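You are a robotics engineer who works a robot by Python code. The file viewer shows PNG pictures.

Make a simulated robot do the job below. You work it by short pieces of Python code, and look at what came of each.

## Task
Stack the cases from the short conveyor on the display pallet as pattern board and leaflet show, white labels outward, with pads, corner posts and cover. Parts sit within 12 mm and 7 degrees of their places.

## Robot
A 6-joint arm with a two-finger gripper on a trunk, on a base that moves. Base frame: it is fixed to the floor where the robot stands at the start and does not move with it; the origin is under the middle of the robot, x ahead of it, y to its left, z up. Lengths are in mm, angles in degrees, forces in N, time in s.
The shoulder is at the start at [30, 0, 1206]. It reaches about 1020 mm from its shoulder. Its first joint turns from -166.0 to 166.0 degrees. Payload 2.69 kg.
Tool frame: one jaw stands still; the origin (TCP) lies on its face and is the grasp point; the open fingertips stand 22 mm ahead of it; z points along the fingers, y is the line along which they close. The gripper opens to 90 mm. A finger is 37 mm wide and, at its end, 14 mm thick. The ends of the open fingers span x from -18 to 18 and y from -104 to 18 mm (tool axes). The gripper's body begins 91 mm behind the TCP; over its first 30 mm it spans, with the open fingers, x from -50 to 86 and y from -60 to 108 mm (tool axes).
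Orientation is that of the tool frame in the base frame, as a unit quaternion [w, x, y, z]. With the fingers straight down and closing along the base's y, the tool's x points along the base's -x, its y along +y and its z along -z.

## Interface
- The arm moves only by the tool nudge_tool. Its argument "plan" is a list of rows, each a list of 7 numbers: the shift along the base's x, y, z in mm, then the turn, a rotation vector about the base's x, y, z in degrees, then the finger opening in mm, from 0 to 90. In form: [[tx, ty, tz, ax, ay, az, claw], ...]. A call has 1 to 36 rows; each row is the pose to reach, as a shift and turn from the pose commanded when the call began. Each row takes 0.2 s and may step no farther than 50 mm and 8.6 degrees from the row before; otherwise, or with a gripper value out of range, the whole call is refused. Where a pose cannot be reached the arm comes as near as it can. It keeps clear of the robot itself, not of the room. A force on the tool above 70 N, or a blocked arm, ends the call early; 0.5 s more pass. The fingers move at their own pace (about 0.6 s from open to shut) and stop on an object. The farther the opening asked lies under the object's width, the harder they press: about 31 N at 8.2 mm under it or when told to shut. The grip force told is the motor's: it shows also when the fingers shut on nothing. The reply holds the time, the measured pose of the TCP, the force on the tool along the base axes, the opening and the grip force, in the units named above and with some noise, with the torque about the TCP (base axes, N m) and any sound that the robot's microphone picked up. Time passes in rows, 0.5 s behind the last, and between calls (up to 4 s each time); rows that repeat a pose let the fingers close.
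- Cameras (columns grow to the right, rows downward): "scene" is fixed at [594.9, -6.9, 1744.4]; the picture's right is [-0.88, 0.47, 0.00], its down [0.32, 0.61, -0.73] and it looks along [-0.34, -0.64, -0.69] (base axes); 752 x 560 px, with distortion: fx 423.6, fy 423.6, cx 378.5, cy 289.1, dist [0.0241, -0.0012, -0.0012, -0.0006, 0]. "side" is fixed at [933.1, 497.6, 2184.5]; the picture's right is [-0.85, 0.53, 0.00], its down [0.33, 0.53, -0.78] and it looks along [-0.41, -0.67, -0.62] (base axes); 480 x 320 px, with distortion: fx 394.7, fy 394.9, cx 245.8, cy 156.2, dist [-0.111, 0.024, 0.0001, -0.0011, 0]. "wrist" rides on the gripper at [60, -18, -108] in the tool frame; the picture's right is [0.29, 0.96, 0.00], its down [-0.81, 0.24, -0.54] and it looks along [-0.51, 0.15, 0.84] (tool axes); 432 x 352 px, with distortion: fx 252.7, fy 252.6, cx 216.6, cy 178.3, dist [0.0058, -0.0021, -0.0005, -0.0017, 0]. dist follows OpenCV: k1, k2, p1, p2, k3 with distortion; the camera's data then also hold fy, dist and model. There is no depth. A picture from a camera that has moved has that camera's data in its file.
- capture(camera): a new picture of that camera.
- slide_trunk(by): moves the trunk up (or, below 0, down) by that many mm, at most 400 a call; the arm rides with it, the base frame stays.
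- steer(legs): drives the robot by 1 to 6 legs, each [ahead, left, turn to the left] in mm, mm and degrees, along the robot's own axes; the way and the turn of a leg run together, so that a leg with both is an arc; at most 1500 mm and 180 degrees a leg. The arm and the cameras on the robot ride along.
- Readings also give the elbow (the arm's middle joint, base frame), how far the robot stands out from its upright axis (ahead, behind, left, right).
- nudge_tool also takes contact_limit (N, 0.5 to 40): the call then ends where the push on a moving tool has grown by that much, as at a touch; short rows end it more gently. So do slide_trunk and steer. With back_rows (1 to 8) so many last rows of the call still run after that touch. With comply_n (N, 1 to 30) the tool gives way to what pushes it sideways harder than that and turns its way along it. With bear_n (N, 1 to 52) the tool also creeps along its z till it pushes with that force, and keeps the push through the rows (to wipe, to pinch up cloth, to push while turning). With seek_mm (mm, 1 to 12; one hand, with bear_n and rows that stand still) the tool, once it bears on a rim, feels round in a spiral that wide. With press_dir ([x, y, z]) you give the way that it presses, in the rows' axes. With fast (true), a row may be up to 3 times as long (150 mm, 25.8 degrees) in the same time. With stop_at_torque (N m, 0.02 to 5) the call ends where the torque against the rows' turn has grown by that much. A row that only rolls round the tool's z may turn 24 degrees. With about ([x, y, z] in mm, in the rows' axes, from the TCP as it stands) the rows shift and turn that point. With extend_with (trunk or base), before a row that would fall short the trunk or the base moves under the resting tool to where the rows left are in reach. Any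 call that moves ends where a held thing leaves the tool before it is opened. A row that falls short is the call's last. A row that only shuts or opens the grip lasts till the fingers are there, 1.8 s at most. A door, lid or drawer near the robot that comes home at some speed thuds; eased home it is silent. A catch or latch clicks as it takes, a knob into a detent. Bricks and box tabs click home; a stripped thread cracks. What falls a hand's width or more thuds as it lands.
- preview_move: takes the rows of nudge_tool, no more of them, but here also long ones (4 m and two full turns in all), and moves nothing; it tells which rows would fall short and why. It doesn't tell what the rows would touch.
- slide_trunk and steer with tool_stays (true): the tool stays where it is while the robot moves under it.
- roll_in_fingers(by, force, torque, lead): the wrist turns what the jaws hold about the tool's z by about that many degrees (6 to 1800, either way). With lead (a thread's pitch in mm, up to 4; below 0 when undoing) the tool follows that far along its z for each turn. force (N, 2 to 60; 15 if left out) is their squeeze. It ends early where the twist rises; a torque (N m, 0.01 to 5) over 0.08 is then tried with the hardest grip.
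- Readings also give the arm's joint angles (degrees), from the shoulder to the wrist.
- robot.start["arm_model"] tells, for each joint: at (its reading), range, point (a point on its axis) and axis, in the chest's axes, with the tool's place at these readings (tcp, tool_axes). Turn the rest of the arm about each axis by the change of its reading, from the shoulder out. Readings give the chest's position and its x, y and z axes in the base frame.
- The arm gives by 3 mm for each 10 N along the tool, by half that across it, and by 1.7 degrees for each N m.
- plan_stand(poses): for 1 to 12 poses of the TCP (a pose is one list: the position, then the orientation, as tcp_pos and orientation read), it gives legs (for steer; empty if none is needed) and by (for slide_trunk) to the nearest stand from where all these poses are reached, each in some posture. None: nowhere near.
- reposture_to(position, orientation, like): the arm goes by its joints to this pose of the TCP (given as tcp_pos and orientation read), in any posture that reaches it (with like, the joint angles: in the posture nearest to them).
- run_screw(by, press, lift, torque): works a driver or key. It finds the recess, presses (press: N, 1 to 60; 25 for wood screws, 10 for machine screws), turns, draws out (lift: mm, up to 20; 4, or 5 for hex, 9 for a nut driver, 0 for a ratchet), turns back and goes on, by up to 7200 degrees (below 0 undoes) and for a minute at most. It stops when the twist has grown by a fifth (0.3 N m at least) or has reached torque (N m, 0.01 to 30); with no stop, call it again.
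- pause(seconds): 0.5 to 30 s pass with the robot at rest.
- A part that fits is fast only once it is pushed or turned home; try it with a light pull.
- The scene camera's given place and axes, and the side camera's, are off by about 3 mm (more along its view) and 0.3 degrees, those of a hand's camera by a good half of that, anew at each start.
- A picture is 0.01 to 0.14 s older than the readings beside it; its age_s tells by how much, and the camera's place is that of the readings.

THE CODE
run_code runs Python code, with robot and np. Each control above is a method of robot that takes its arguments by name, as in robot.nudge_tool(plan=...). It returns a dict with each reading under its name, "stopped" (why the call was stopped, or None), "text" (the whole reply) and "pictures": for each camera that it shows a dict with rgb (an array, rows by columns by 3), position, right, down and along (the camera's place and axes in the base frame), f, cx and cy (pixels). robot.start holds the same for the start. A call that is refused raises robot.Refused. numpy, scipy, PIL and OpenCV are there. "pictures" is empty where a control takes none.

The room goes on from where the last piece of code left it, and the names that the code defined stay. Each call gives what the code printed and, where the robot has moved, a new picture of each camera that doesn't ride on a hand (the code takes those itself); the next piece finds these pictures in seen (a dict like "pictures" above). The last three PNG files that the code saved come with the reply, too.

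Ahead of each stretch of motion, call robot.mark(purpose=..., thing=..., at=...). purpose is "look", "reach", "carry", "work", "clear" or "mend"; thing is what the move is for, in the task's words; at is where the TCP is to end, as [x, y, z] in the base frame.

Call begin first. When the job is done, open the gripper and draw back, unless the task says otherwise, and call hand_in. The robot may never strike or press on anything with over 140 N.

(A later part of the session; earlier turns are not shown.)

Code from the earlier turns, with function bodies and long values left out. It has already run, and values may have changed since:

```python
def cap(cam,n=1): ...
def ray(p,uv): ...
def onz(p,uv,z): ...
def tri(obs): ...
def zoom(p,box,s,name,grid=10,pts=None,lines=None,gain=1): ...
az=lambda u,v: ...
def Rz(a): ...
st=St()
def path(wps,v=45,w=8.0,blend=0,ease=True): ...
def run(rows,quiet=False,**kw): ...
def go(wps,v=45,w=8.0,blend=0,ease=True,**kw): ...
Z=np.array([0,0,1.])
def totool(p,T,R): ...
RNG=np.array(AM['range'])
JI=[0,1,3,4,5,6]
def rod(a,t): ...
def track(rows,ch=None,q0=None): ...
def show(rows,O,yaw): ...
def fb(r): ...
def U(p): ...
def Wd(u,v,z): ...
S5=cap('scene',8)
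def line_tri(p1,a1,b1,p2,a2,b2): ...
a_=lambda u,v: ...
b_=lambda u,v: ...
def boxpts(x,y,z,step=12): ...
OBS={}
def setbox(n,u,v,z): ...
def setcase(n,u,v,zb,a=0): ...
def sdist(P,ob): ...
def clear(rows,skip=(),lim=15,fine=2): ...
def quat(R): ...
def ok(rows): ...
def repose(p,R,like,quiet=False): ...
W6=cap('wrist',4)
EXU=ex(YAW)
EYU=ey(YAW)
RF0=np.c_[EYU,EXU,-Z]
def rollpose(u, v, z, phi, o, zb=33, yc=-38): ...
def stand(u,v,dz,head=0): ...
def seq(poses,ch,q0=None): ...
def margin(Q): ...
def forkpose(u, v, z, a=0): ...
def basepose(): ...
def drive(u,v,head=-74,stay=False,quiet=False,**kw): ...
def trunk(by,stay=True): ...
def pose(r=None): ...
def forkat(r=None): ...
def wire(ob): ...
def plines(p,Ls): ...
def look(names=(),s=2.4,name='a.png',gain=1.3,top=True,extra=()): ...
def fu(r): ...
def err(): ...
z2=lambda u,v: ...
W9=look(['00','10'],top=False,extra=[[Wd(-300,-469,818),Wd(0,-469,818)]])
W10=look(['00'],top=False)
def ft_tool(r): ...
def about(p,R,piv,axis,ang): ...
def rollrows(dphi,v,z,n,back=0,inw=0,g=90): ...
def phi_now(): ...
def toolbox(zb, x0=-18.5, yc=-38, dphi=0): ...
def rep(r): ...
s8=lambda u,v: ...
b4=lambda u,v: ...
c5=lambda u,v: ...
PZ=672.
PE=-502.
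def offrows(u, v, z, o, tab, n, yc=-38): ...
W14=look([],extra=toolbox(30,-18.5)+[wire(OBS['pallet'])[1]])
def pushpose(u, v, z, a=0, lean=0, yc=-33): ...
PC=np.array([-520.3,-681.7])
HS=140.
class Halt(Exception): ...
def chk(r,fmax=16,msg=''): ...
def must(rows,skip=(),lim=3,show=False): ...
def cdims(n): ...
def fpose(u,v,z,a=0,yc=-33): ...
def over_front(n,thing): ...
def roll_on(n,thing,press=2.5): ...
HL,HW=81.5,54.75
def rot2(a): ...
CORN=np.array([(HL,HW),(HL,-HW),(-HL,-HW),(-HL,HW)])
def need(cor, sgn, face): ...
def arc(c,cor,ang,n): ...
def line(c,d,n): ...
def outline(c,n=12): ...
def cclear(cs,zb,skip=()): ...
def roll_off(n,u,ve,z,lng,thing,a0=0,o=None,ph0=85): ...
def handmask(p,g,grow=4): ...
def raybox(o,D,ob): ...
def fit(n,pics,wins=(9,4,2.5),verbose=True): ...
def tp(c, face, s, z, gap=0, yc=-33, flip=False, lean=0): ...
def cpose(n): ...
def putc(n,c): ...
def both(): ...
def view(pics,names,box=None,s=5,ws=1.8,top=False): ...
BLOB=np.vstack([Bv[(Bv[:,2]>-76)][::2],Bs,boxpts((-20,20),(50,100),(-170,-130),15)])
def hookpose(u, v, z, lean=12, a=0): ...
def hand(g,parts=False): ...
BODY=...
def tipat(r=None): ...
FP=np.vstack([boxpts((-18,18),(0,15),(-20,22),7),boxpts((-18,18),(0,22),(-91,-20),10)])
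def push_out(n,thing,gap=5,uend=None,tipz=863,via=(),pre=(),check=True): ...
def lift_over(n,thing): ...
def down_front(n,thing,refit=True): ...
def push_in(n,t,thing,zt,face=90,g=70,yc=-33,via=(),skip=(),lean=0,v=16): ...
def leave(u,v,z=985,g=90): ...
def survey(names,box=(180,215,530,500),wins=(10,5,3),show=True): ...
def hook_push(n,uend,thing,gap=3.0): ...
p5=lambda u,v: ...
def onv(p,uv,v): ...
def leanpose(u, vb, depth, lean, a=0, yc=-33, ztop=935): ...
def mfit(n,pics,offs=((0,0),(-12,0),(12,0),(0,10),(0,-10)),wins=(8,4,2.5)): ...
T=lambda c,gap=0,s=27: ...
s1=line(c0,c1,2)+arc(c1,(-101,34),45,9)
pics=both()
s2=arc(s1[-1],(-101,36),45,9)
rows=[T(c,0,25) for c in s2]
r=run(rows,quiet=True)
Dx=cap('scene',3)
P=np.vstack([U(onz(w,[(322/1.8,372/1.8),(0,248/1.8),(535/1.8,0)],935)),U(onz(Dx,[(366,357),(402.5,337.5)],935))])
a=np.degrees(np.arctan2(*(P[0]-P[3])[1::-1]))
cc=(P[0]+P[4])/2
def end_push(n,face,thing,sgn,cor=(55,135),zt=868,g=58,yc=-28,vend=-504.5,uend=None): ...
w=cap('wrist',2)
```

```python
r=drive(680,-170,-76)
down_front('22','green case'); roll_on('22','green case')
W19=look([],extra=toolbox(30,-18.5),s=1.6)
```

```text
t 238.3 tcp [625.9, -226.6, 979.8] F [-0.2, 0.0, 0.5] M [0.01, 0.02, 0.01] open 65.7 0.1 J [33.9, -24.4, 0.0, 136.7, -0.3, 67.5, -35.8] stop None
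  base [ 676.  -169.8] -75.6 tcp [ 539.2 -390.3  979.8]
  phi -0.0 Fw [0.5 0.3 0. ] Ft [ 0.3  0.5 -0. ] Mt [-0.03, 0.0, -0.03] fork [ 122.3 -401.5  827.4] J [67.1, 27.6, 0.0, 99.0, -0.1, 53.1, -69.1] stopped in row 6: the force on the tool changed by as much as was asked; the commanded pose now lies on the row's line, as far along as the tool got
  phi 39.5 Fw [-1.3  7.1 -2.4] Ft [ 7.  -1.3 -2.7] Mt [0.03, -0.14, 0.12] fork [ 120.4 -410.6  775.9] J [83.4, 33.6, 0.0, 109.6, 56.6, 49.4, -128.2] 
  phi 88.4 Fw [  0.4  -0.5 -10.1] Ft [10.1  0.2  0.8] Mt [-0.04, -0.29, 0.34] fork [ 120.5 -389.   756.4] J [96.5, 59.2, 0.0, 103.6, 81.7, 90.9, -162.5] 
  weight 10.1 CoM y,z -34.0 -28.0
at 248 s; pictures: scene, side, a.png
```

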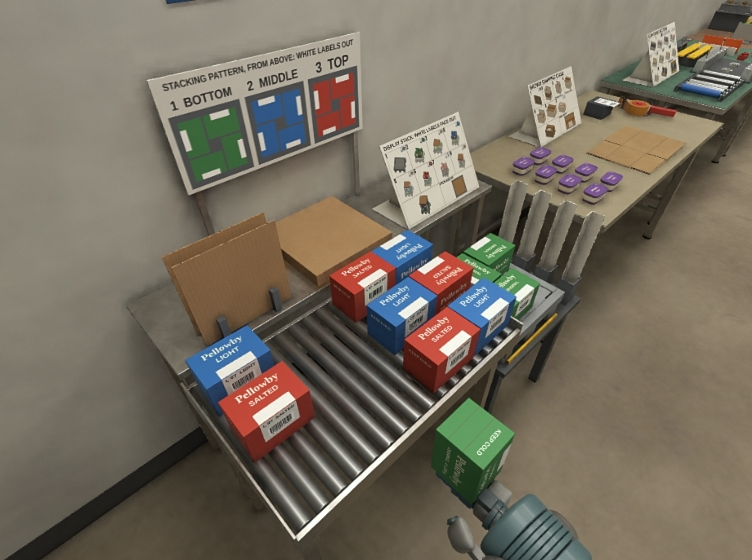

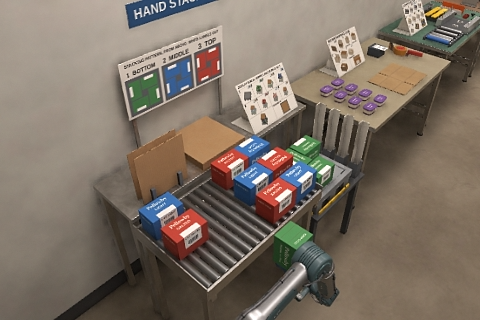

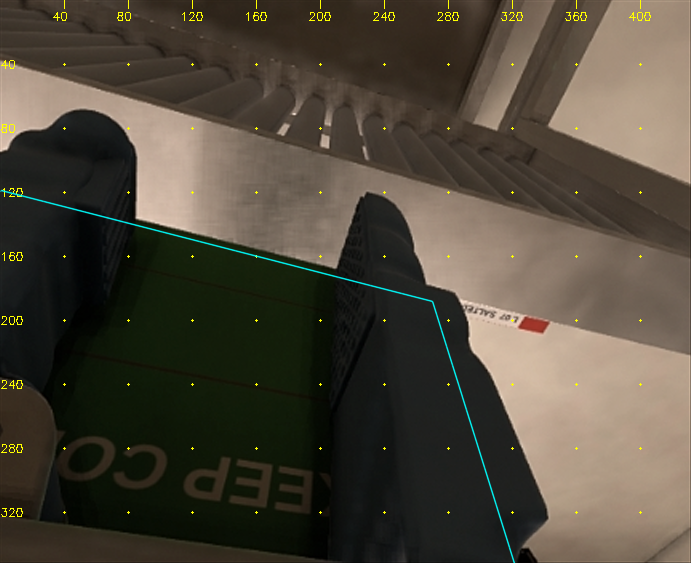

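```python
r=drive(-12,-170,-76)
roll_off('22',-609,PE,PZ,False,'green case',a0=90)
pics=both(); fit('22',pics[1:],wins=(6,3)); view(pics,['22','11'],top=True)
```

```text
t 272.2 tcp [-429.6, -492.0, 756.7] F [0.4, 0.7, -11.6] M [-0.24, -0.38, -0.02] open 66.0 0.8 J [96.4, 59.2, 0.0, 103.6, 81.7, 90.9, -162.5] stop None
  base [ -31.9 -161.8] -76.7 tcp [-548.6 -354.5  756.7]
every row is in reach {('plate', 'F'): (1.7, 8), ('plate', 'M'): (1.7, 8)}
Traceback (most recent call last):
  File "code79", line 3, in <module>
    roll_off('22',-609,PE,PZ,False,'green case',a0=90)
    ~~~~~~~~^^^^^^^^^^^^^^^^^^^^^^^^^^^^^^^^^^^^^^^^^^
  File "code54", line 11, in roll_off
    must(rows+r2+r3,lim=2); print('  joints',margin(track(rows+r2+r3)))
    ~~~~^^^^^^^^^^^^^^^^^^
  File "code52", line 9, in must
    if not t.startswith('every') or bad: print(t,bad); raise Halt('path')
                                                       ^^^^^^^^^^^^^^^^^^
Halt: path
at 272 s; pictures: scene, side
```

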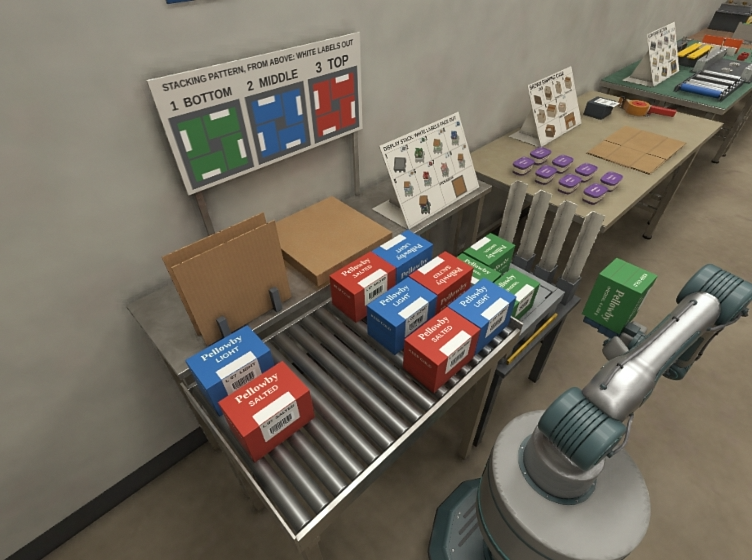

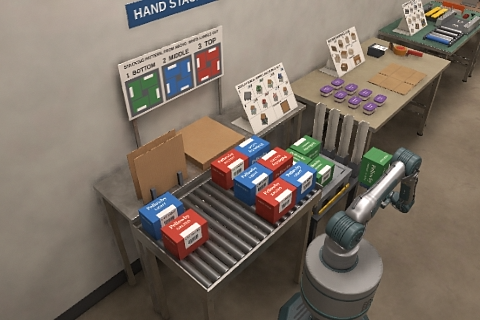

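```python
for n,o in [('yellow +u end',[(W14,z2(964,354)),(W9,np.array(b4(412,215))),(W10,z2(156,177))]),('yellow -u end',[(W14,z2(99,92)),(W6,np.array(c5(148,337))),(S5,az(580,770))]),('with scene',[(W14,z2(964,354)),(S5,az(335,1008))])]:
    X,e=tri(o); print(n,U(X),e)
```

```text
yellow +u end [-357.1 -491.6  576.3] [array([ 1.6, -1.6]), array([0.9, 0. ]), array([-1.8,  1.1])]
yellow -u end [-679.4 -493.8  575.2] [array([ 0.8, -0.1]), array([ 0.5, -0.4]), array([ 0.6, -0.3])]
with scene [-354.6 -496.5  574.9] [array([-1. ,  0.9]), array([0.2, 0.3])]
at 272 s; pictures: none, as the robot has not moved
```

```python
setbox('plate',(-830,-300),(-890,-470),(520,577))
roll_off('22',-609,PE,PZ,False,'green case',a0=90,o=44)
pics=both(); fit('22',pics[1:],wins=(6,3)); view(pics,['22','11'],top=True)
```

```text
joints (8, 6, 34, 0)
  phi 43.9 Fw [ 1.9 10.1 -1.7] Ft [ 8.4  1.9 -5.8] Mt [0.24, -0.23, 0.27] fork [-616.5 -447.6  636.6] J [80.1, 53.8, 0.0, 100.6, 71.8, 46.5, -143.7] 
  phi 0.1 Fw [0.7 3.5 0.7] Ft [ 3.5  0.7 -0.7] Mt [0.0, -0.08, -0.08] fork [-614.4 -438.   682.1] J [63.7, 45.1, 0.0, 93.2, 0.3, 41.6, -66.4] 
  case at [-607.4 -537.5  728.5]
  fit 22 [-609.6 -544.1   89.6] moved [-2.1 -6.6 -0.4] n 69 inl 0.99
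at 278 s; pictures: scene, side, a.png
```

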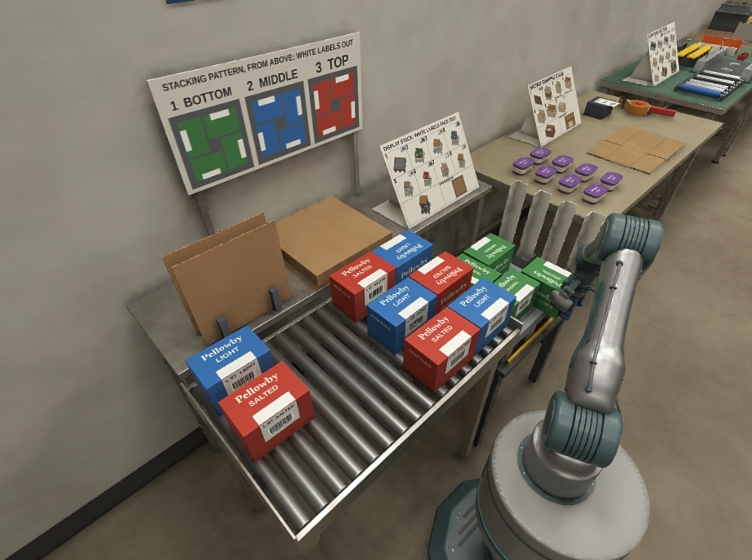

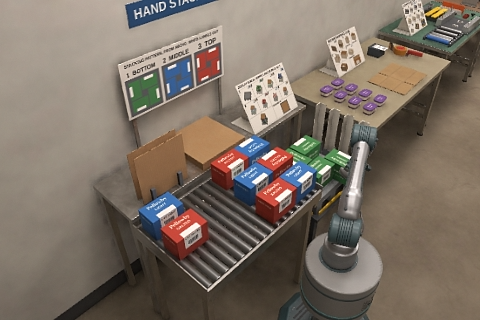

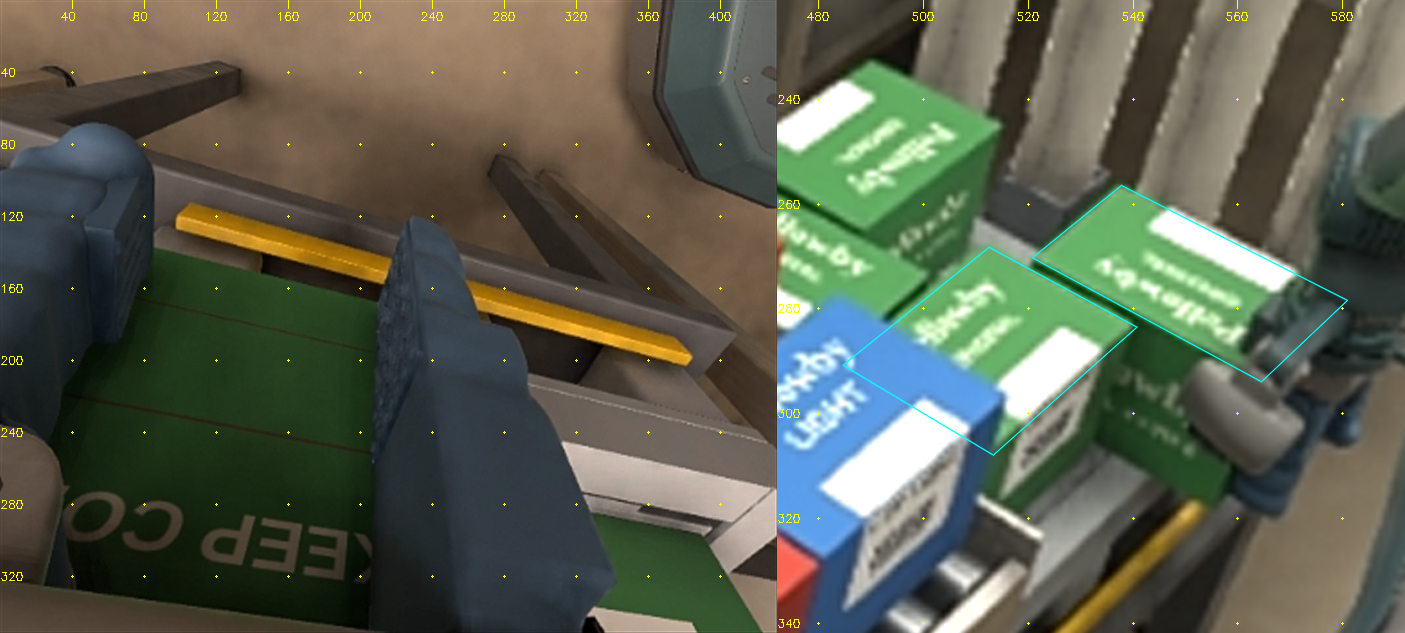

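```python
putc('22',[-608,-538.5,90])
def push_in(n,t,thing,zt,face=90,g=70,yc=-33,via=(),skip=(),lean=0,v=16):
    c0=cpose(n); cs=[np.array(x,float) for x in via]+[np.array(t,float)]
    rows=path([(*tp(c0,face,0,zt,1.5,yc),g)]+[(*tp(c,face,0,zt,0,yc,lean=lean),g) for c in cs],v=v,blend=0.4)
    must(rows,skip=[n]+list(skip),lim=4); print('  case clear',cclear(line(c0,cs[0],5)+cs,OBS[n][0][2]-56.5,skip=[n]))
    robot.mark(purpose='carry',thing=thing,at=list(map(float,rows[-1][0])))
    r=run(rows,quiet=True); rep(r); chk(r,10,'push in'); putc(n,t)
tA=[PC[0]-HS+HW,PC[1]+HS-HL,90]
push_in('22',tA,'green case',PZ+48,face=0,g=62,yc=-30)
leave(-470,-540)
w=cap('wrist',3); [fit(n,[w]) for n in('22','11','03','00')]; print(tA)
def edges(n):
    c=cpose(n); P=CORN@rot2(c[2]).T+c[:2]-PC; return P.min(0),P.max(0)
for n in('22','11','03','00'): print(n,*edges(n))
view([w],['22','11','03','00'],top=True,ws=2.4)
```

```text
case clear {'11': 6.4, '00': 10.3}
  phi 0.1 Fw [-0.7  5.3  1.7] Ft [ 5.3 -0.7 -1.7] Mt [0.01, -0.03, 0.16] fork [-612.1 -524.1  721.2] J [56.5, 45.6, 0.0, 84.4, 0.2, 49.9, -59.0] 
  fit 22 [-604.7 -624.2   90.2] moved [ 0.8 -1.   0.2] n 141 inl 0.87
  fit 11 [-464.1 -597.7    0.2] moved [-1.2 -0.3  0.3] n 136 inl 0.86
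  fit 03 [-435.4 -741.2  -88. ] moved [-1.5 -1.1 -0.3] n 68 inl 0.99
  fit 00 [-580.3 -773.3   -0.4] moved [-0.7 -2.4  0.6] n 98 inl 0.98
[np.float64(-605.55), np.float64(-623.2), 90]
22 [-139.5  -24.2] [-29.4 139.2]
11 [-25.5  29. ] [137.9 139.1]
03 [  27.4 -142.8] [142.4  23.9]
00 [-141.9 -147. ] [ 21.9 -36.3]
at 282 s; pictures: scene, side, a.png
```

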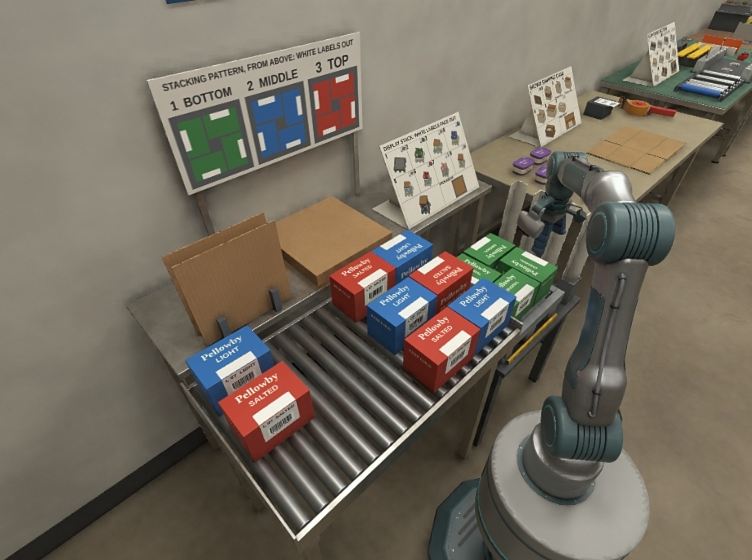

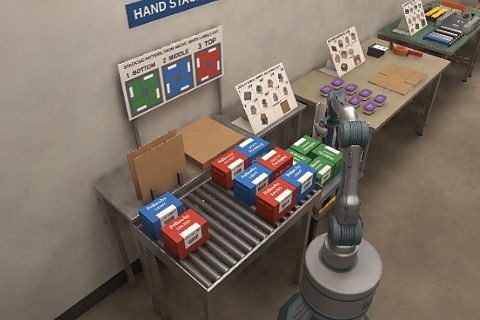

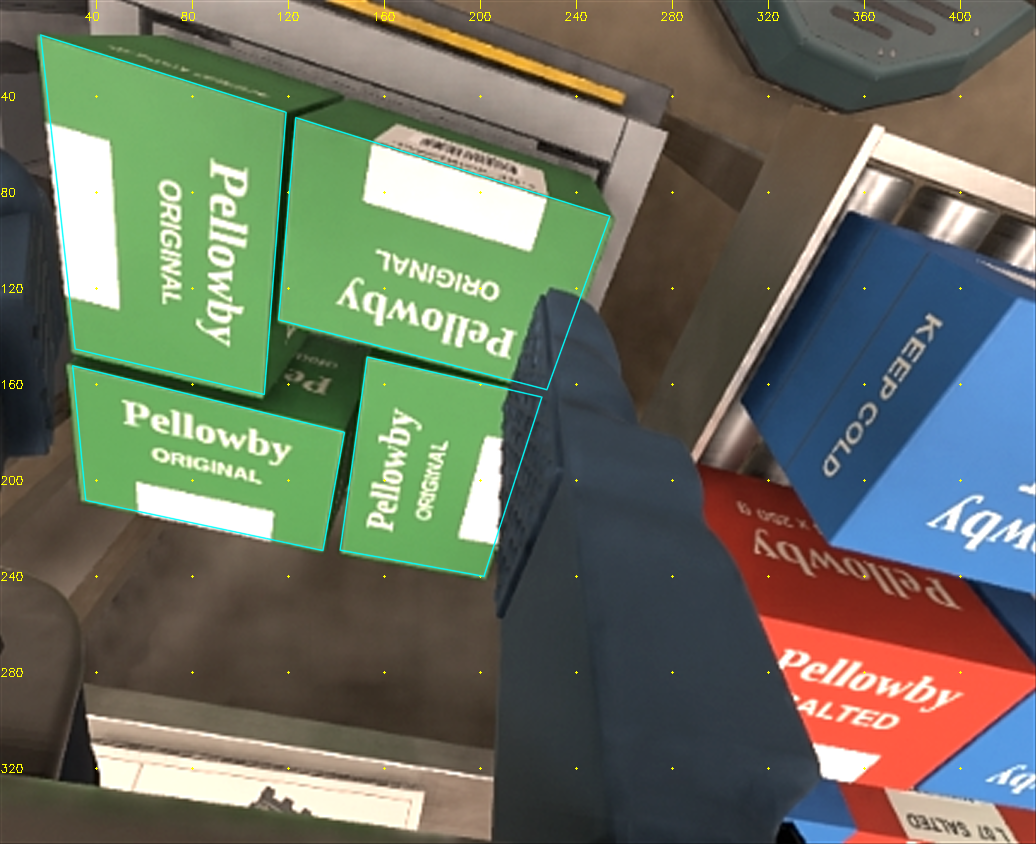

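```python
RP=Rz(-90)@RF0   # fixed jaw on the far side, closing along v
print(U(RP[:,1]),U(RP[:,0]))
def padpose(u,v,ztip): return Wd(u,v,ztip)-RP[:,2]*22,RP
ph,_=padpose(264,-1012,1160)
for b in[(200,-255,450),(200,-245,450),(220,-255,400)]:
    print(b,margin(seq([(ph,RP),padpose(264,-1007,1105),padpose(264,-1007,1215)],stand(b[0],b[1],-268+b[2],-76))))
robot.mark(purpose='reach',thing='pad',at=list(map(float,padpose(264,-1007,1105)[0])))
r=trunk(400,stay=False)
r=drive(200,-252,-76); print(r['text'])
```

```text
[ 0. -1.  0.] [1. 0. 0.]
(200, -255, 450) (47, 5, 59, 0)
(200, -245, 450) (44, 5, 61, 0)
(220, -255, 400) (41, 5, 63, 0)
t 287.5 tcp [-266.2, -639.1, 1408.8] F [0.5, 0.1, 0.0] M [-0.01, -0.03, -0.01] open 87.5 0.0 J [47.0, 16.7, 0.0, 89.6, 0.2, 73.7, -49.6] stop None
  chest [16.0, -170.8, 1337.3] [-408.0, 132.0]
t 289.7 tcp [-17.9, -666.5, 1411.3] F [-0.2, 0.5, 0.3] M [0.04, -0.01, 0.06] open 87.5 0.0 J [46.9, 16.6, 0.0, 89.6, 0.2, 73.7, -49.5] stop None
  base [ 197.5 -257.6] -76.1 tcp [-200.9 -635.7 1411.3]
time: 289.7
tcp_pos: [-17.9, -666.5, 1411.3]
orientation: [0.002, 0.6, 0.8, 0.001]
force: [-0.2, 0.5, 0.3]
ft_torque: [0.04, -0.01, 0.06]
opening: 87.5
grip_force: 0.0
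joint angles: [46.9, 16.6, 0.0, 89.6, 0.2, 73.7, -49.5]
elbow: [183.1, -351.2, 1717.0]
trunk travel left (down, up): [-408.0, 132.0]
robot x, y, heading: [260.9, -193.2, -76.1]
stands out: [452.0, 270.0, 270.0, 490.0]
chest position: [260.6, -195.6, 1338.9]
chest axes: [[0.2384, -0.9712, -0.0021], [0.9712, 0.2384, 0.0014], [-0.0008, -0.0024, 1.0]]
at 290 s; pictures: scene, side
```

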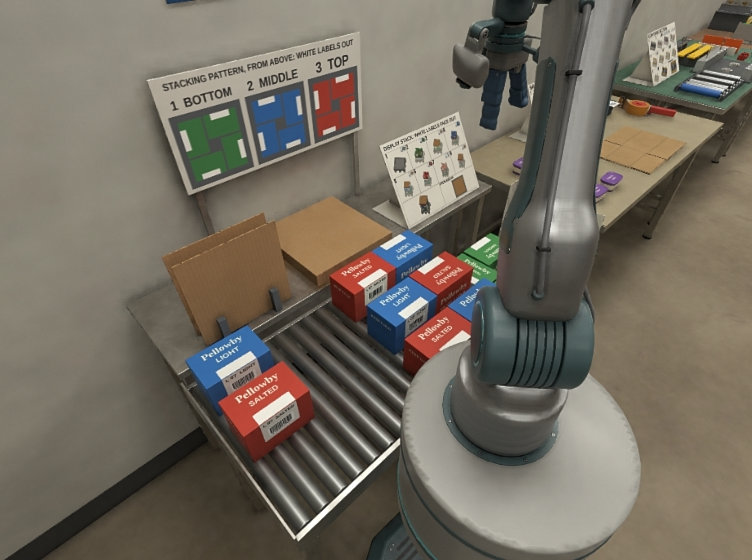

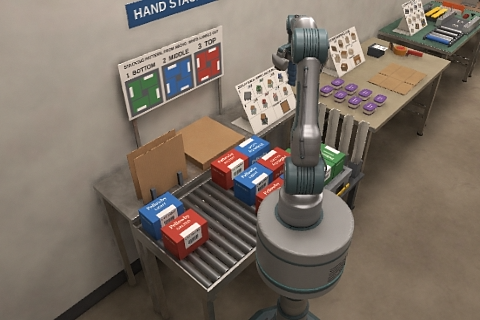

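```python
ph,_=padpose(264,-1014,1162)
rows=path([(ph+Z*70+EYU*25,RP,45),(ph,RP,35)],v=48,blend=1); must(rows,show=True); print(margin(track(rows)))
r=run(rows,quiet=True); rep(r); print(tipat())
WP=look(['pad1','pad2'],top=False,s=2.4)
```

```text
clear {}
(42, 5, 64, 0)
  phi -0.1 Fw [-0.6 -0.7 -0.6] Ft [-0.6  0.7  0.6] Mt [-0.02, -0.02, 0.0] fork [ 262.4 -972.3 1157.8] J [-7.4, 56.5, 0.0, 56.0, 0.0, 67.3, 95.1] 
[  262.5 -1010.3  1157.7]
at 294 s; pictures: scene, side, a.png
```

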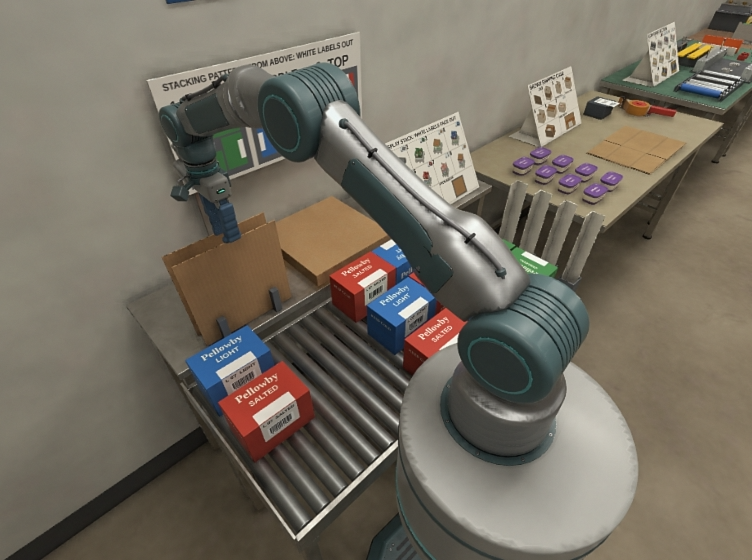

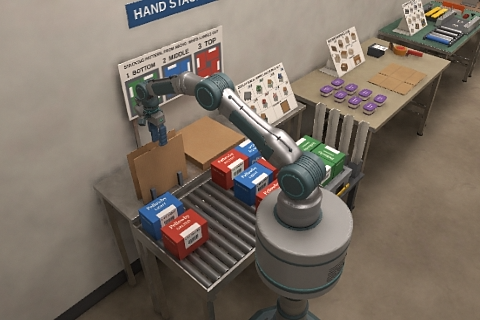

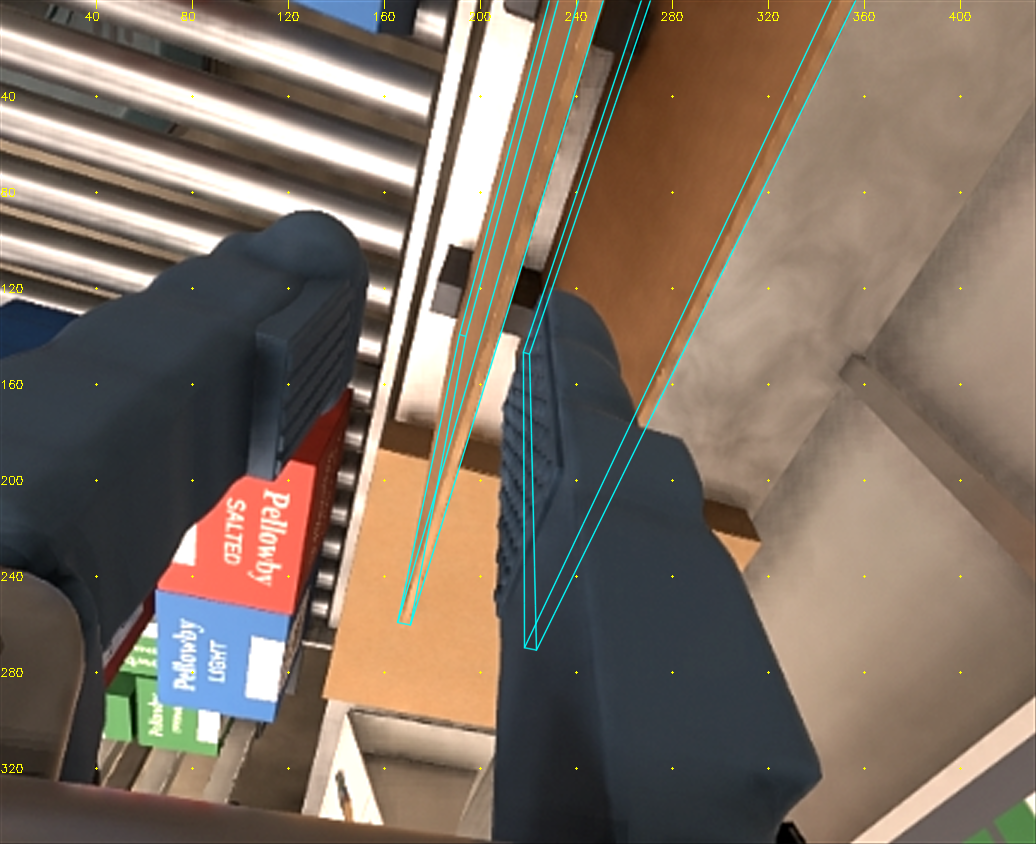

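```python
e=err(); print(U(e))
pg,_=padpose(264.5,-1007.5,1105)
rows=path([(pg+e-EYU*3+Z*8,RP,25),(pg+e,RP,18)],v=22); r=run(rows,quiet=True); chk(r,3); print(tipat())
r=run([(st.p,RP,8),(st.p,RP,0),(st.p,RP,0)],quiet=True); rep(r); print(r['opening'],r['grip_force'])
WP2=cap('wrist',2)
robot.mark(purpose='carry',thing='pad',at=list(map(float,Wd(-520,-505,790))))
r=go([(st.p+Z*112,RP,0)],v=25,quiet=True); rep(r); print(r['opening'],r['grip_force'],tipat())
WP3=look([],s=1.8)
```

```text
[ 1.5 -3.6  4.3]
[  266.2 -1008.9  1106.4]
  phi -0.4 Fw [-0.   2.5 -0.2] Ft [-0.  -2.5  0.2] Mt [0.15, 0.13, 0.11] fork [ 266.3 -969.2 1106.9] J [-7.6, 59.6, 0.0, 58.2, 0.2, 62.3, 95.5] 
3.1 27.7
  phi -0.1 Fw [-0.9  0.2  0.3] Ft [-0.9 -0.2 -0.3] Mt [-0.04, -0.0, 0.01] fork [ 267.2 -971.  1220.1] J [-7.8, 53.4, 0.0, 52.6, -0.1, 73.9, 95.6] 
3.2 27.4 [  267.2 -1009.   1220. ]
at 298 s; pictures: scene, side, a.png
```

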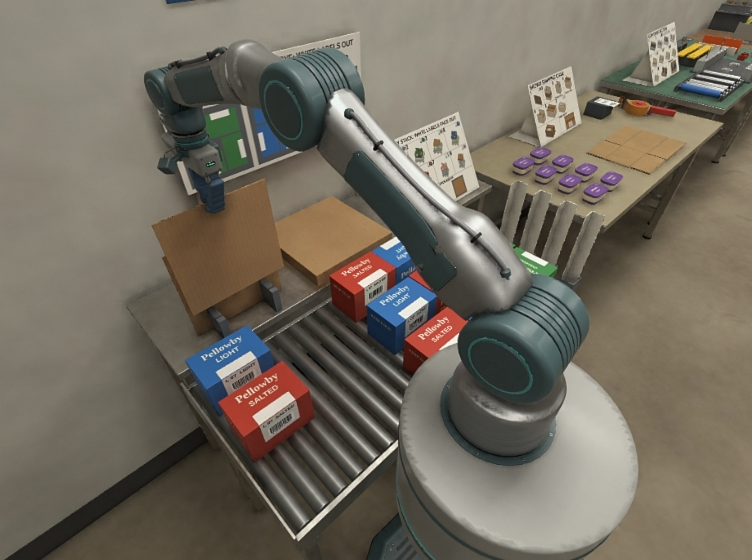

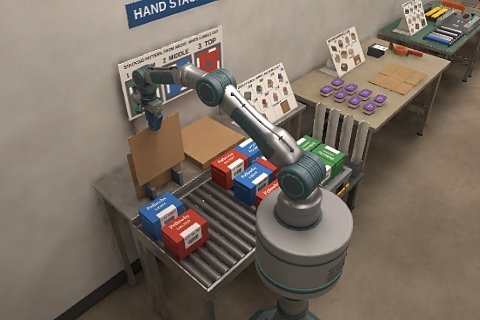

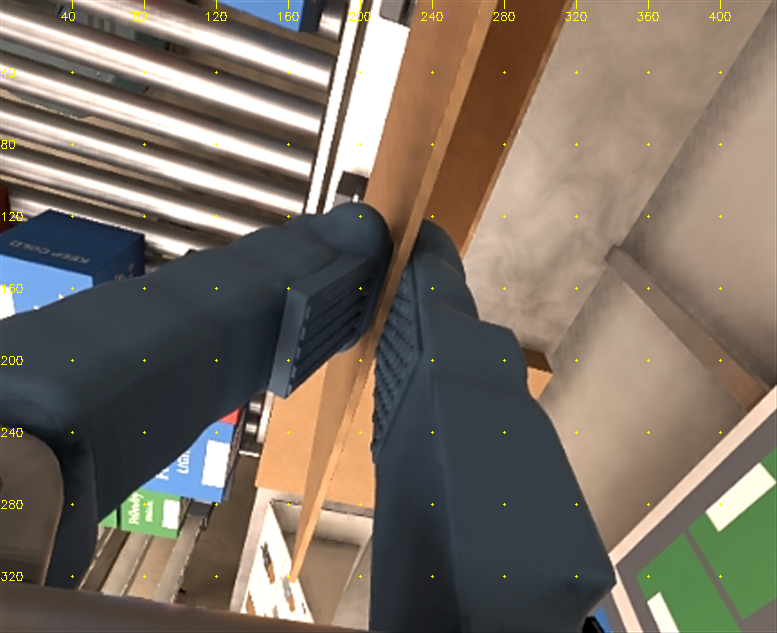

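```python
Sx=cap('scene',6); zoom(Sx,(140,165,300,325),6,'a.png',20,gain=1.2)
Tq,Rq=pose(); Aq=totool(Sx,Tq,Rq)
for uv in[(153,225),(265,180),(282,264),(192,312)]:
    d=ray(Aq,uv)[0]; print(Aq['position']+d*(-3.5-Aq['position'][1])/d[1])
Aw=totool(WP3,Tq,Rq); d=ray(Aw,(292/1.8,580/1.8))[0]; print('wrist top corner',Aw['position']+d*(-1.7-Aw['position'][1])/d[1],Aw['position']+d*(-2.5-Aw['position'][2])/d[2])
```

```text
[130.5  -3.5  -1.6]
[-134.9   -3.5   -1.1]
[-133.3   -3.5  255.2]
[130.3  -3.5 254.6]
wrist top corner [-113.4   -1.7  -15.6] [-138.6    0.5   -2.5]
at 298 s; pictures: a.png
```

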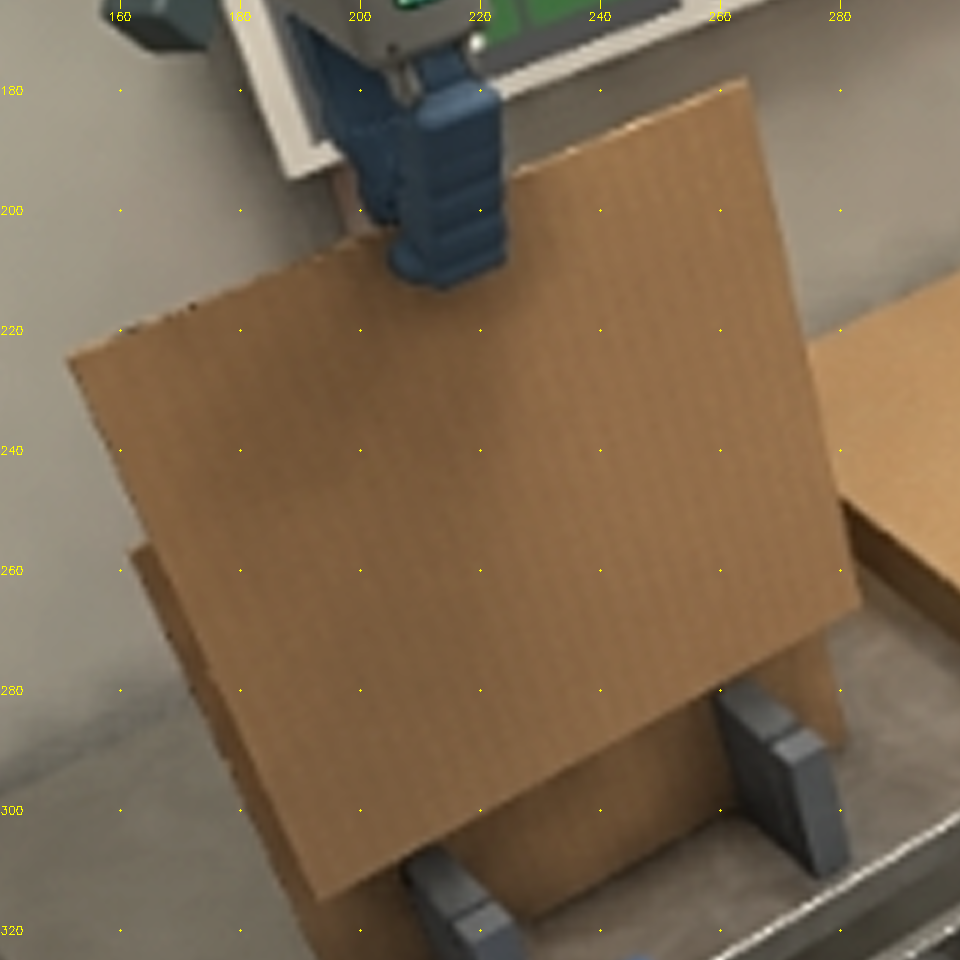

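```python
import inspect
np.set_printoptions(precision=1,suppress=True,linewidth=160)
for k,v in OBS.items(): print(k,v)
```

```text
01 (array([-194.2, -557.7,  878.5]), array([81.5, 54.5, 56.5]), np.float64(-0.05201763940912402))
02 (array([ -32. , -557.3,  878.5]), array([81.5, 54.5, 56.5]), np.float64(0.08222991559997117))
10 (array([-208.6, -712.9,  878.5]), array([81.5, 54.5, 56.5]), np.float64(0.32533364632493245))
12 (array([ -41.9, -711. ,  878.5]), array([81.5, 54.5, 56.5]), np.float64(0.029031618216813066))
13 (array([ 389.9, -716.5,  878.5]), array([81.5, 54.5, 56.5]), np.float64(-2.1746874020391522))
20 (array([-209.8, -870.3,  878.5]), array([81.5, 54.5, 56.5]), np.float64(-1.1925157734439447))
21 (array([ -42.1, -870.9,  878.5]), array([81.5, 54.5, 56.5]), np.float64(0.3586585765334217))
23 (array([ 389.4, -872.9,  878.5]), array([81.5, 54.5, 56.5]), np.float64(-1.5244147310202512))
conv (array([  99., -717.,  791.]), array([401., 248.,  31.]), 0)
endstop (array([-295. , -715.5,  798. ]), array([  5. , 246.5,  38. ]), 0)
table (array([ -178.5, -1147. ,   839. ]), array([662.5, 183. ,  19. ]), 0)
plate (array([-565. , -680. ,  548.5]), array([265. , 210. ,  28.5]), 0)
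pallet (array([-519. , -682.5,  616. ]), array([180. , 180.5,  56. ]), 0)
posts (array([-766.5, -685. ,  785. ]), array([ 48.5, 200. , 225. ]), 0)
00 (array([-580.3, -773.3,  728.5]), array([81.5, 54.5, 56.5]), np.float64(-0.4414201582528503))
03 (array([-435.4, -741.2,  728.5]), array([81.5, 54.5, 56.5]), np.float64(-88.02652762439111))
11 (array([-464.1, -597.7,  728.5]), array([81.5, 54.5, 56.5]), np.float64(0.2152416064848706))
pad1 (array([  264.5, -1004.5,   994.5]), array([135.5,   2.5, 136.5]), 0)
pad2 (array([  264.5, -1055.5,   994.5]), array([135.5,   2.5, 136.5]), 0)
peg1 (array([ 184. , -990.5,  899. ]), array([12. , 11.5, 41. ]), 0)
peg2 (array([ 344. , -990.5,  899. ]), array([12. , 11.5, 41. ]), 0)
cover (array([ -126.5, -1154. ,   876.5]), array([163.5, 166. ,  18.5]), 0)
22 (array([-604.7, -624.2,  728.5]), array([81.5, 54.5, 56.5]), np.float64(90.20091906800548))
at 298 s; pictures: none, as the robot has not moved
```

```python
print(RF0, RP, FP.min(0),FP.max(0),BODY.min(0),BODY.max(0),BLOB.min(0),BLOB.max(0))
print(st.last['text'])
```

```text
[[-0.3  1.  -0. ]
 [ 1.   0.3 -0. ]
 [ 0.   0.  -1. ]] [[ 1.   0.3  0. ]
 [ 0.3 -1.   0. ]
 [ 0.   0.  -1. ]] [-18.   0. -91.] [18. 22. 22.] [ -52.  -68. -290.] [ 86.  52. -85.] [ -57.   50. -170.] [ 36. 108. -63.]
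time: 298.3
tcp_pos: [535.0, -896.3, 1242.0]
orientation: [-0.001, 0.99, 0.139, -0.001]
force: [-0.9, 0.0, 0.3]
ft_torque: [-0.04, -0.01, -0.01]
opening: 3.2
grip_force: 27.4
joint angles: [-7.8, 53.4, 0.0, 52.6, -0.1, 73.9, 95.6]
elbow: [398.1, -545.5, 1549.5]
joints allow a turn about the tool's z of: [70.0, -260.0]
trunk travel left (down, up): [-408.0, 132.0]
robot x, y, heading: [260.7, -193.2, -76.1]
stands out: [867.0, 270.0, 270.0, 270.0]
chest position: [263.7, -197.5, 1338.9]
chest axes: [[0.2382, -0.9712, -0.0043], [0.9712, 0.2382, -0.0005], [0.0015, -0.0041, 1.0]]
at 298 s; pictures: none, as the robot has not moved
```

```python
S=cap('scene',4); W=cap('wrist',2); D=cap('side',3)
zoom(S,(0,0,752,560),1.6,'a.png',100)
zoom(W,(0,0,432,352),2,'b.png',100)
zoom(D,(0,0,480,320),2,'c.png',100)
```

```text
at 298 s; pictures: a.png, b.png, c.png
```

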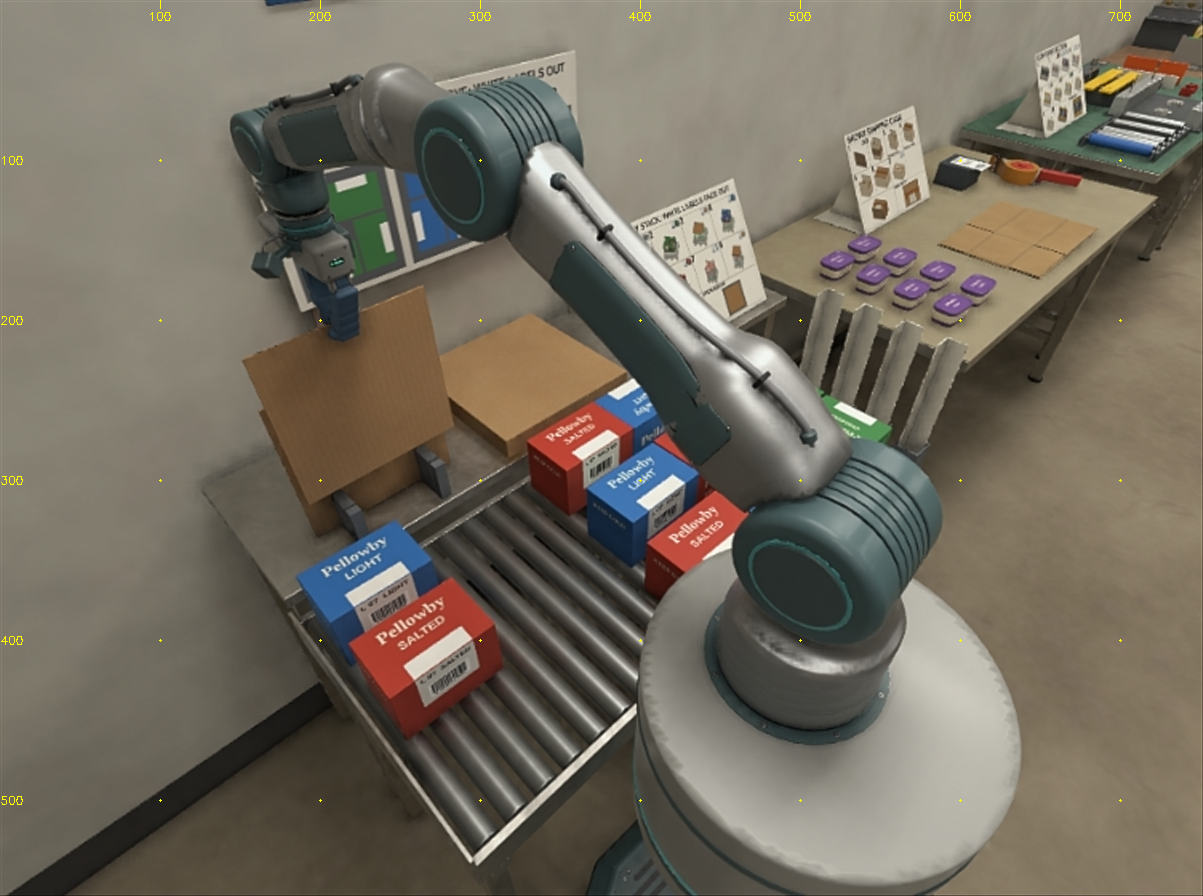

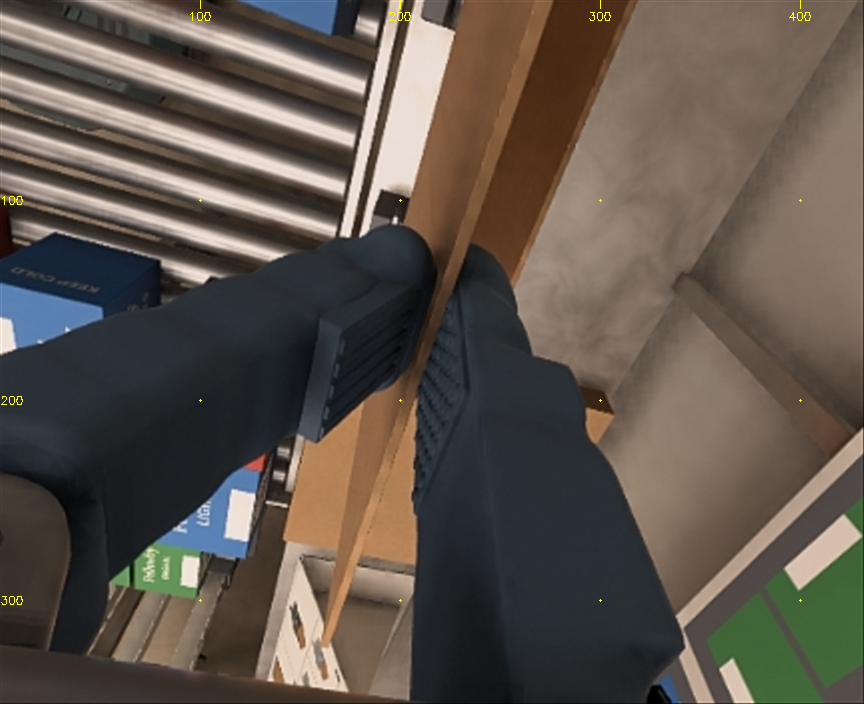

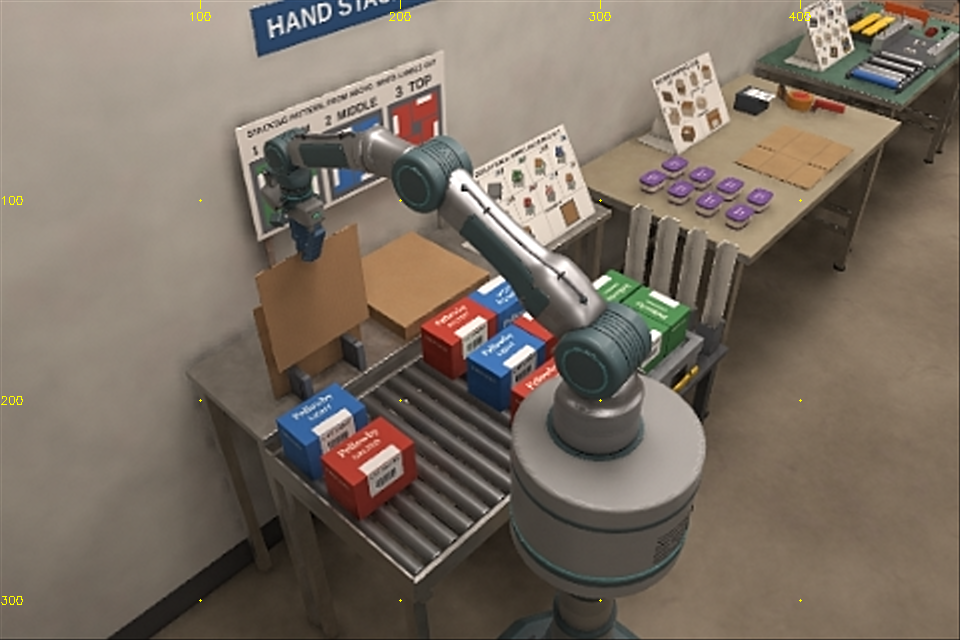

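```python
OBS.pop('pad1',None)
RH=rod(-EXU,np.radians(90))@RP
def padflat(u,vedge,z,phi=90):
    # near edge of the pad (tool z=-2) at (u,vedge,z); z = pad's upper face
    R=rod(-EXU,np.radians(phi))@RP; return Wd(u,vedge,z)-R@np.array([-2,0,-2.]),R
pl=padflat(PC[0],-515,789.5)
print(RNG,JI)
for bu in (-400,-300,-200,-150,-100,0,80):
  for dz in (-268,-100,132):
    ch=stand(bu,-175,dz,-76)
    # continuous track from vertical
    rows=[(*padflat(PC[0],-515-0*f,1100-(1100-789.5)*(f/90)**2,f),0) for f in np.linspace(0,90,16)]
    q0=seq([rows[0][:2]],ch)[0][:7]
    Q=track(rows,ch,q0)
    Q2=seq([leanpose(-580,-828,15,10,ztop=785)],ch)
    print(bu,dz,margin(Q),Q[0,:7].round(),Q[-1,:7].round(),'| nudge',margin(Q2))
```

```text
[[-164.  164.]
 [ -84.  118.]
 [   0.    0.]
 [   2.  147.]
 [-164.  164.]
 [-115.  115.]
 [-172.  172.]] [0, 1, 3, 4, 5, 6]
-400 -268 (-24, 3, 36, 0) [ 19. -12.   0. 109.   0.  83.  69.] [  56.   64.    0.  162.  113.  112. -131.] | nudge (61, 3, 44, 0)
-400 -100 (-21, 3, 21, 0) [ 19.  -5.   0. 130.   0.  56.  69.] [  56.   91.    0.  139.  111.  114. -136.] | nudge (60, 3, 28, 0)
-400 132 (-11, 3, 6, 0) [ 19.  25.   0. 142.   1.  14.  68.] [  56.  119.    0.   99.  116.  109. -123.] | nudge (34, 1, 18, 0)
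-300 -268 (-10, 3, 47, 0) [ 33.  -5.   0. 103.   0.  82.  54.] [  69.   54.    0.  151.  107.   98. -113.] | nudge (67, 5, 48, 0)
-300 -100 (-8, 3, 31, 0) [ 33.   1.   0. 123.   0.  56.  54.] [  69.   82.    0.  132.  106.  100. -122.] | nudge (59, 1, 33, 0)
-300 132 (-1, 3, 9, 0) [ 33.  28.   0. 134.   0.  18.  54.] [  69.  113.    0.   93.  107.   98. -114.] | nudge (31, 1, 25, 0)
-200 -268 (5, 3, 52, 0) [44.  4.  0. 92.  0. 83. 44.] [ 75.  51.   0. 137. 103.  92. -97.] | nudge (60, 5, 55, 0)
-200 -100 (6, 3, 37, 0) [ 44.  10.   0. 112.   0.  58.  44.] [  75.   77.    0.  121.  102.   94. -107.] | nudge (53, 1, 41, 0)
-200 132 (8, 1, 16, 0) [ 44.  33.   0. 122.   0.  25.  44.] [  75.  110.    0.   82.  103.   93. -102.] | nudge (23, 1, 37, 0)
-150 -268 (13, 3, 55, 0) [48. 10.  0. 86.  0. 85. 40.] [ 77.  51.   0. 129. 101.  90. -90.] | nudge (54, 3, 60, 0)
-150 -100 (14, 3, 40, 0) [ 48.  14.   0. 106.   0.  60.  40.] [  77.   76.    0.  114.  101.   92. -100.] | nudge (49, 1, 46, 0)
-150 132 (8, 1, 19, 0) [ 48.  36.   0. 116.   0.  29.  40.] [ 77. 110.   0.  75. 101.  91. -95.] | nudge (12, 1, 51, 0)
-100 -268 (21, 3, 57, 0) [52. 16.  0. 78.  0. 87. 36.] [ 78.  52.   0. 121. 100.  89. -83.] | nudge (41, 3, 67, 0)
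-100 -100 (22, 3, 43, 0) [52. 20.  0. 98.  0. 62. 36.] [ 78.  76.   0. 106. 100.  90. -92.] | nudge (42, 3, 53, 0)
-100 132 (8, 1, 23, 0) [ 52.  39.   0. 108.   0.  33.  36.] [ 78. 110.   0.  67. 100.  89. -87.] | nudge (9, 3, 54, 33)
0 -268 (21, 5, 62, 0) [57. 30.  0. 57.  0. 94. 31.] [ 80.  57.   0. 103.  98.  87. -70.] | nudge (-5, 3, 90, 34)
0 -100 (27, 5, 50, 0) [57. 31.  0. 80.  0. 69. 31.] [ 80.  79.   0.  89.  98.  88. -78.] | nudge (-5, 3, 79, 32)
0 132 (1, 1, 32, 0) [57. 47.  0. 91.  0. 42. 31.] [ 80. 117.   0.  40.  97.  87. -67.] | nudge (4, 3, 59, 89)
80 -268 (2, 5, 67, 0) [ 61.  53.   0.  14.   0. 113.  27.] [ 81.  63.   0.  86.  96.  86. -59.] | nudge (-5, 3, 90, 88)
80 -100 (28, 5, 56, 0) [61. 42.  0. 61.  0. 77. 27.] [ 81.  84.   0.  71.  96.  87. -65.] | nudge (-5, 3, 79, 87)
80 132 (-17, 1, 40, 30) [61. 56.  0. 73.  0. 52. 27.] [ 81. 135.   0.  -5.  95.  84. -40.] | nudge (1, 3, 62, 140)
at 298 s; pictures: none, as the robot has not moved
```

```python
b,h=basepose(); BT=np.array([-115,-175.])
off=b-BT
pe,Re=padflat(PC[0]+off[0],-512+off[1],835+400,90)
mid=padflat(60,-760,1250,35)
rows=path([(*mid,0),(pe,Re,0)],v=40,w=6.5,blend=3)
Q=track(rows); print(len(rows),margin(Q),Q[-1].round()); must(rows)
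PADP=np.array([[x,0,z] for x in(-137,0,135) for z in(-2,130,269)],float)
for p,R,g in rows[::3]:
    P=U(p+PADP@R.T); print(P.min(0).round(),P.max(0).round(),round(np.linalg.norm(P[:,:2]-b,axis=1).min()))
```

```text
19 (4, 3, 12, 0) [ 78.  45.   0. 126.  99.  89. -81.   0.]
[  121. -1008.   975.] [  393. -1002.  1245.] 747
[  52. -978.  983.] [ 324. -916. 1247.] 659
[ -21. -947. 1005.] [ 251. -829. 1249.] 574
[-100. -929. 1042.] [ 172. -753. 1248.] 496
[-186. -921. 1100.] [  86. -691. 1244.] 448
[-277. -899. 1175.] [  -5. -635. 1239.] 428
[-343. -866. 1235.] [ -71. -595. 1235.] 431
at 298 s; pictures: scene, side
```

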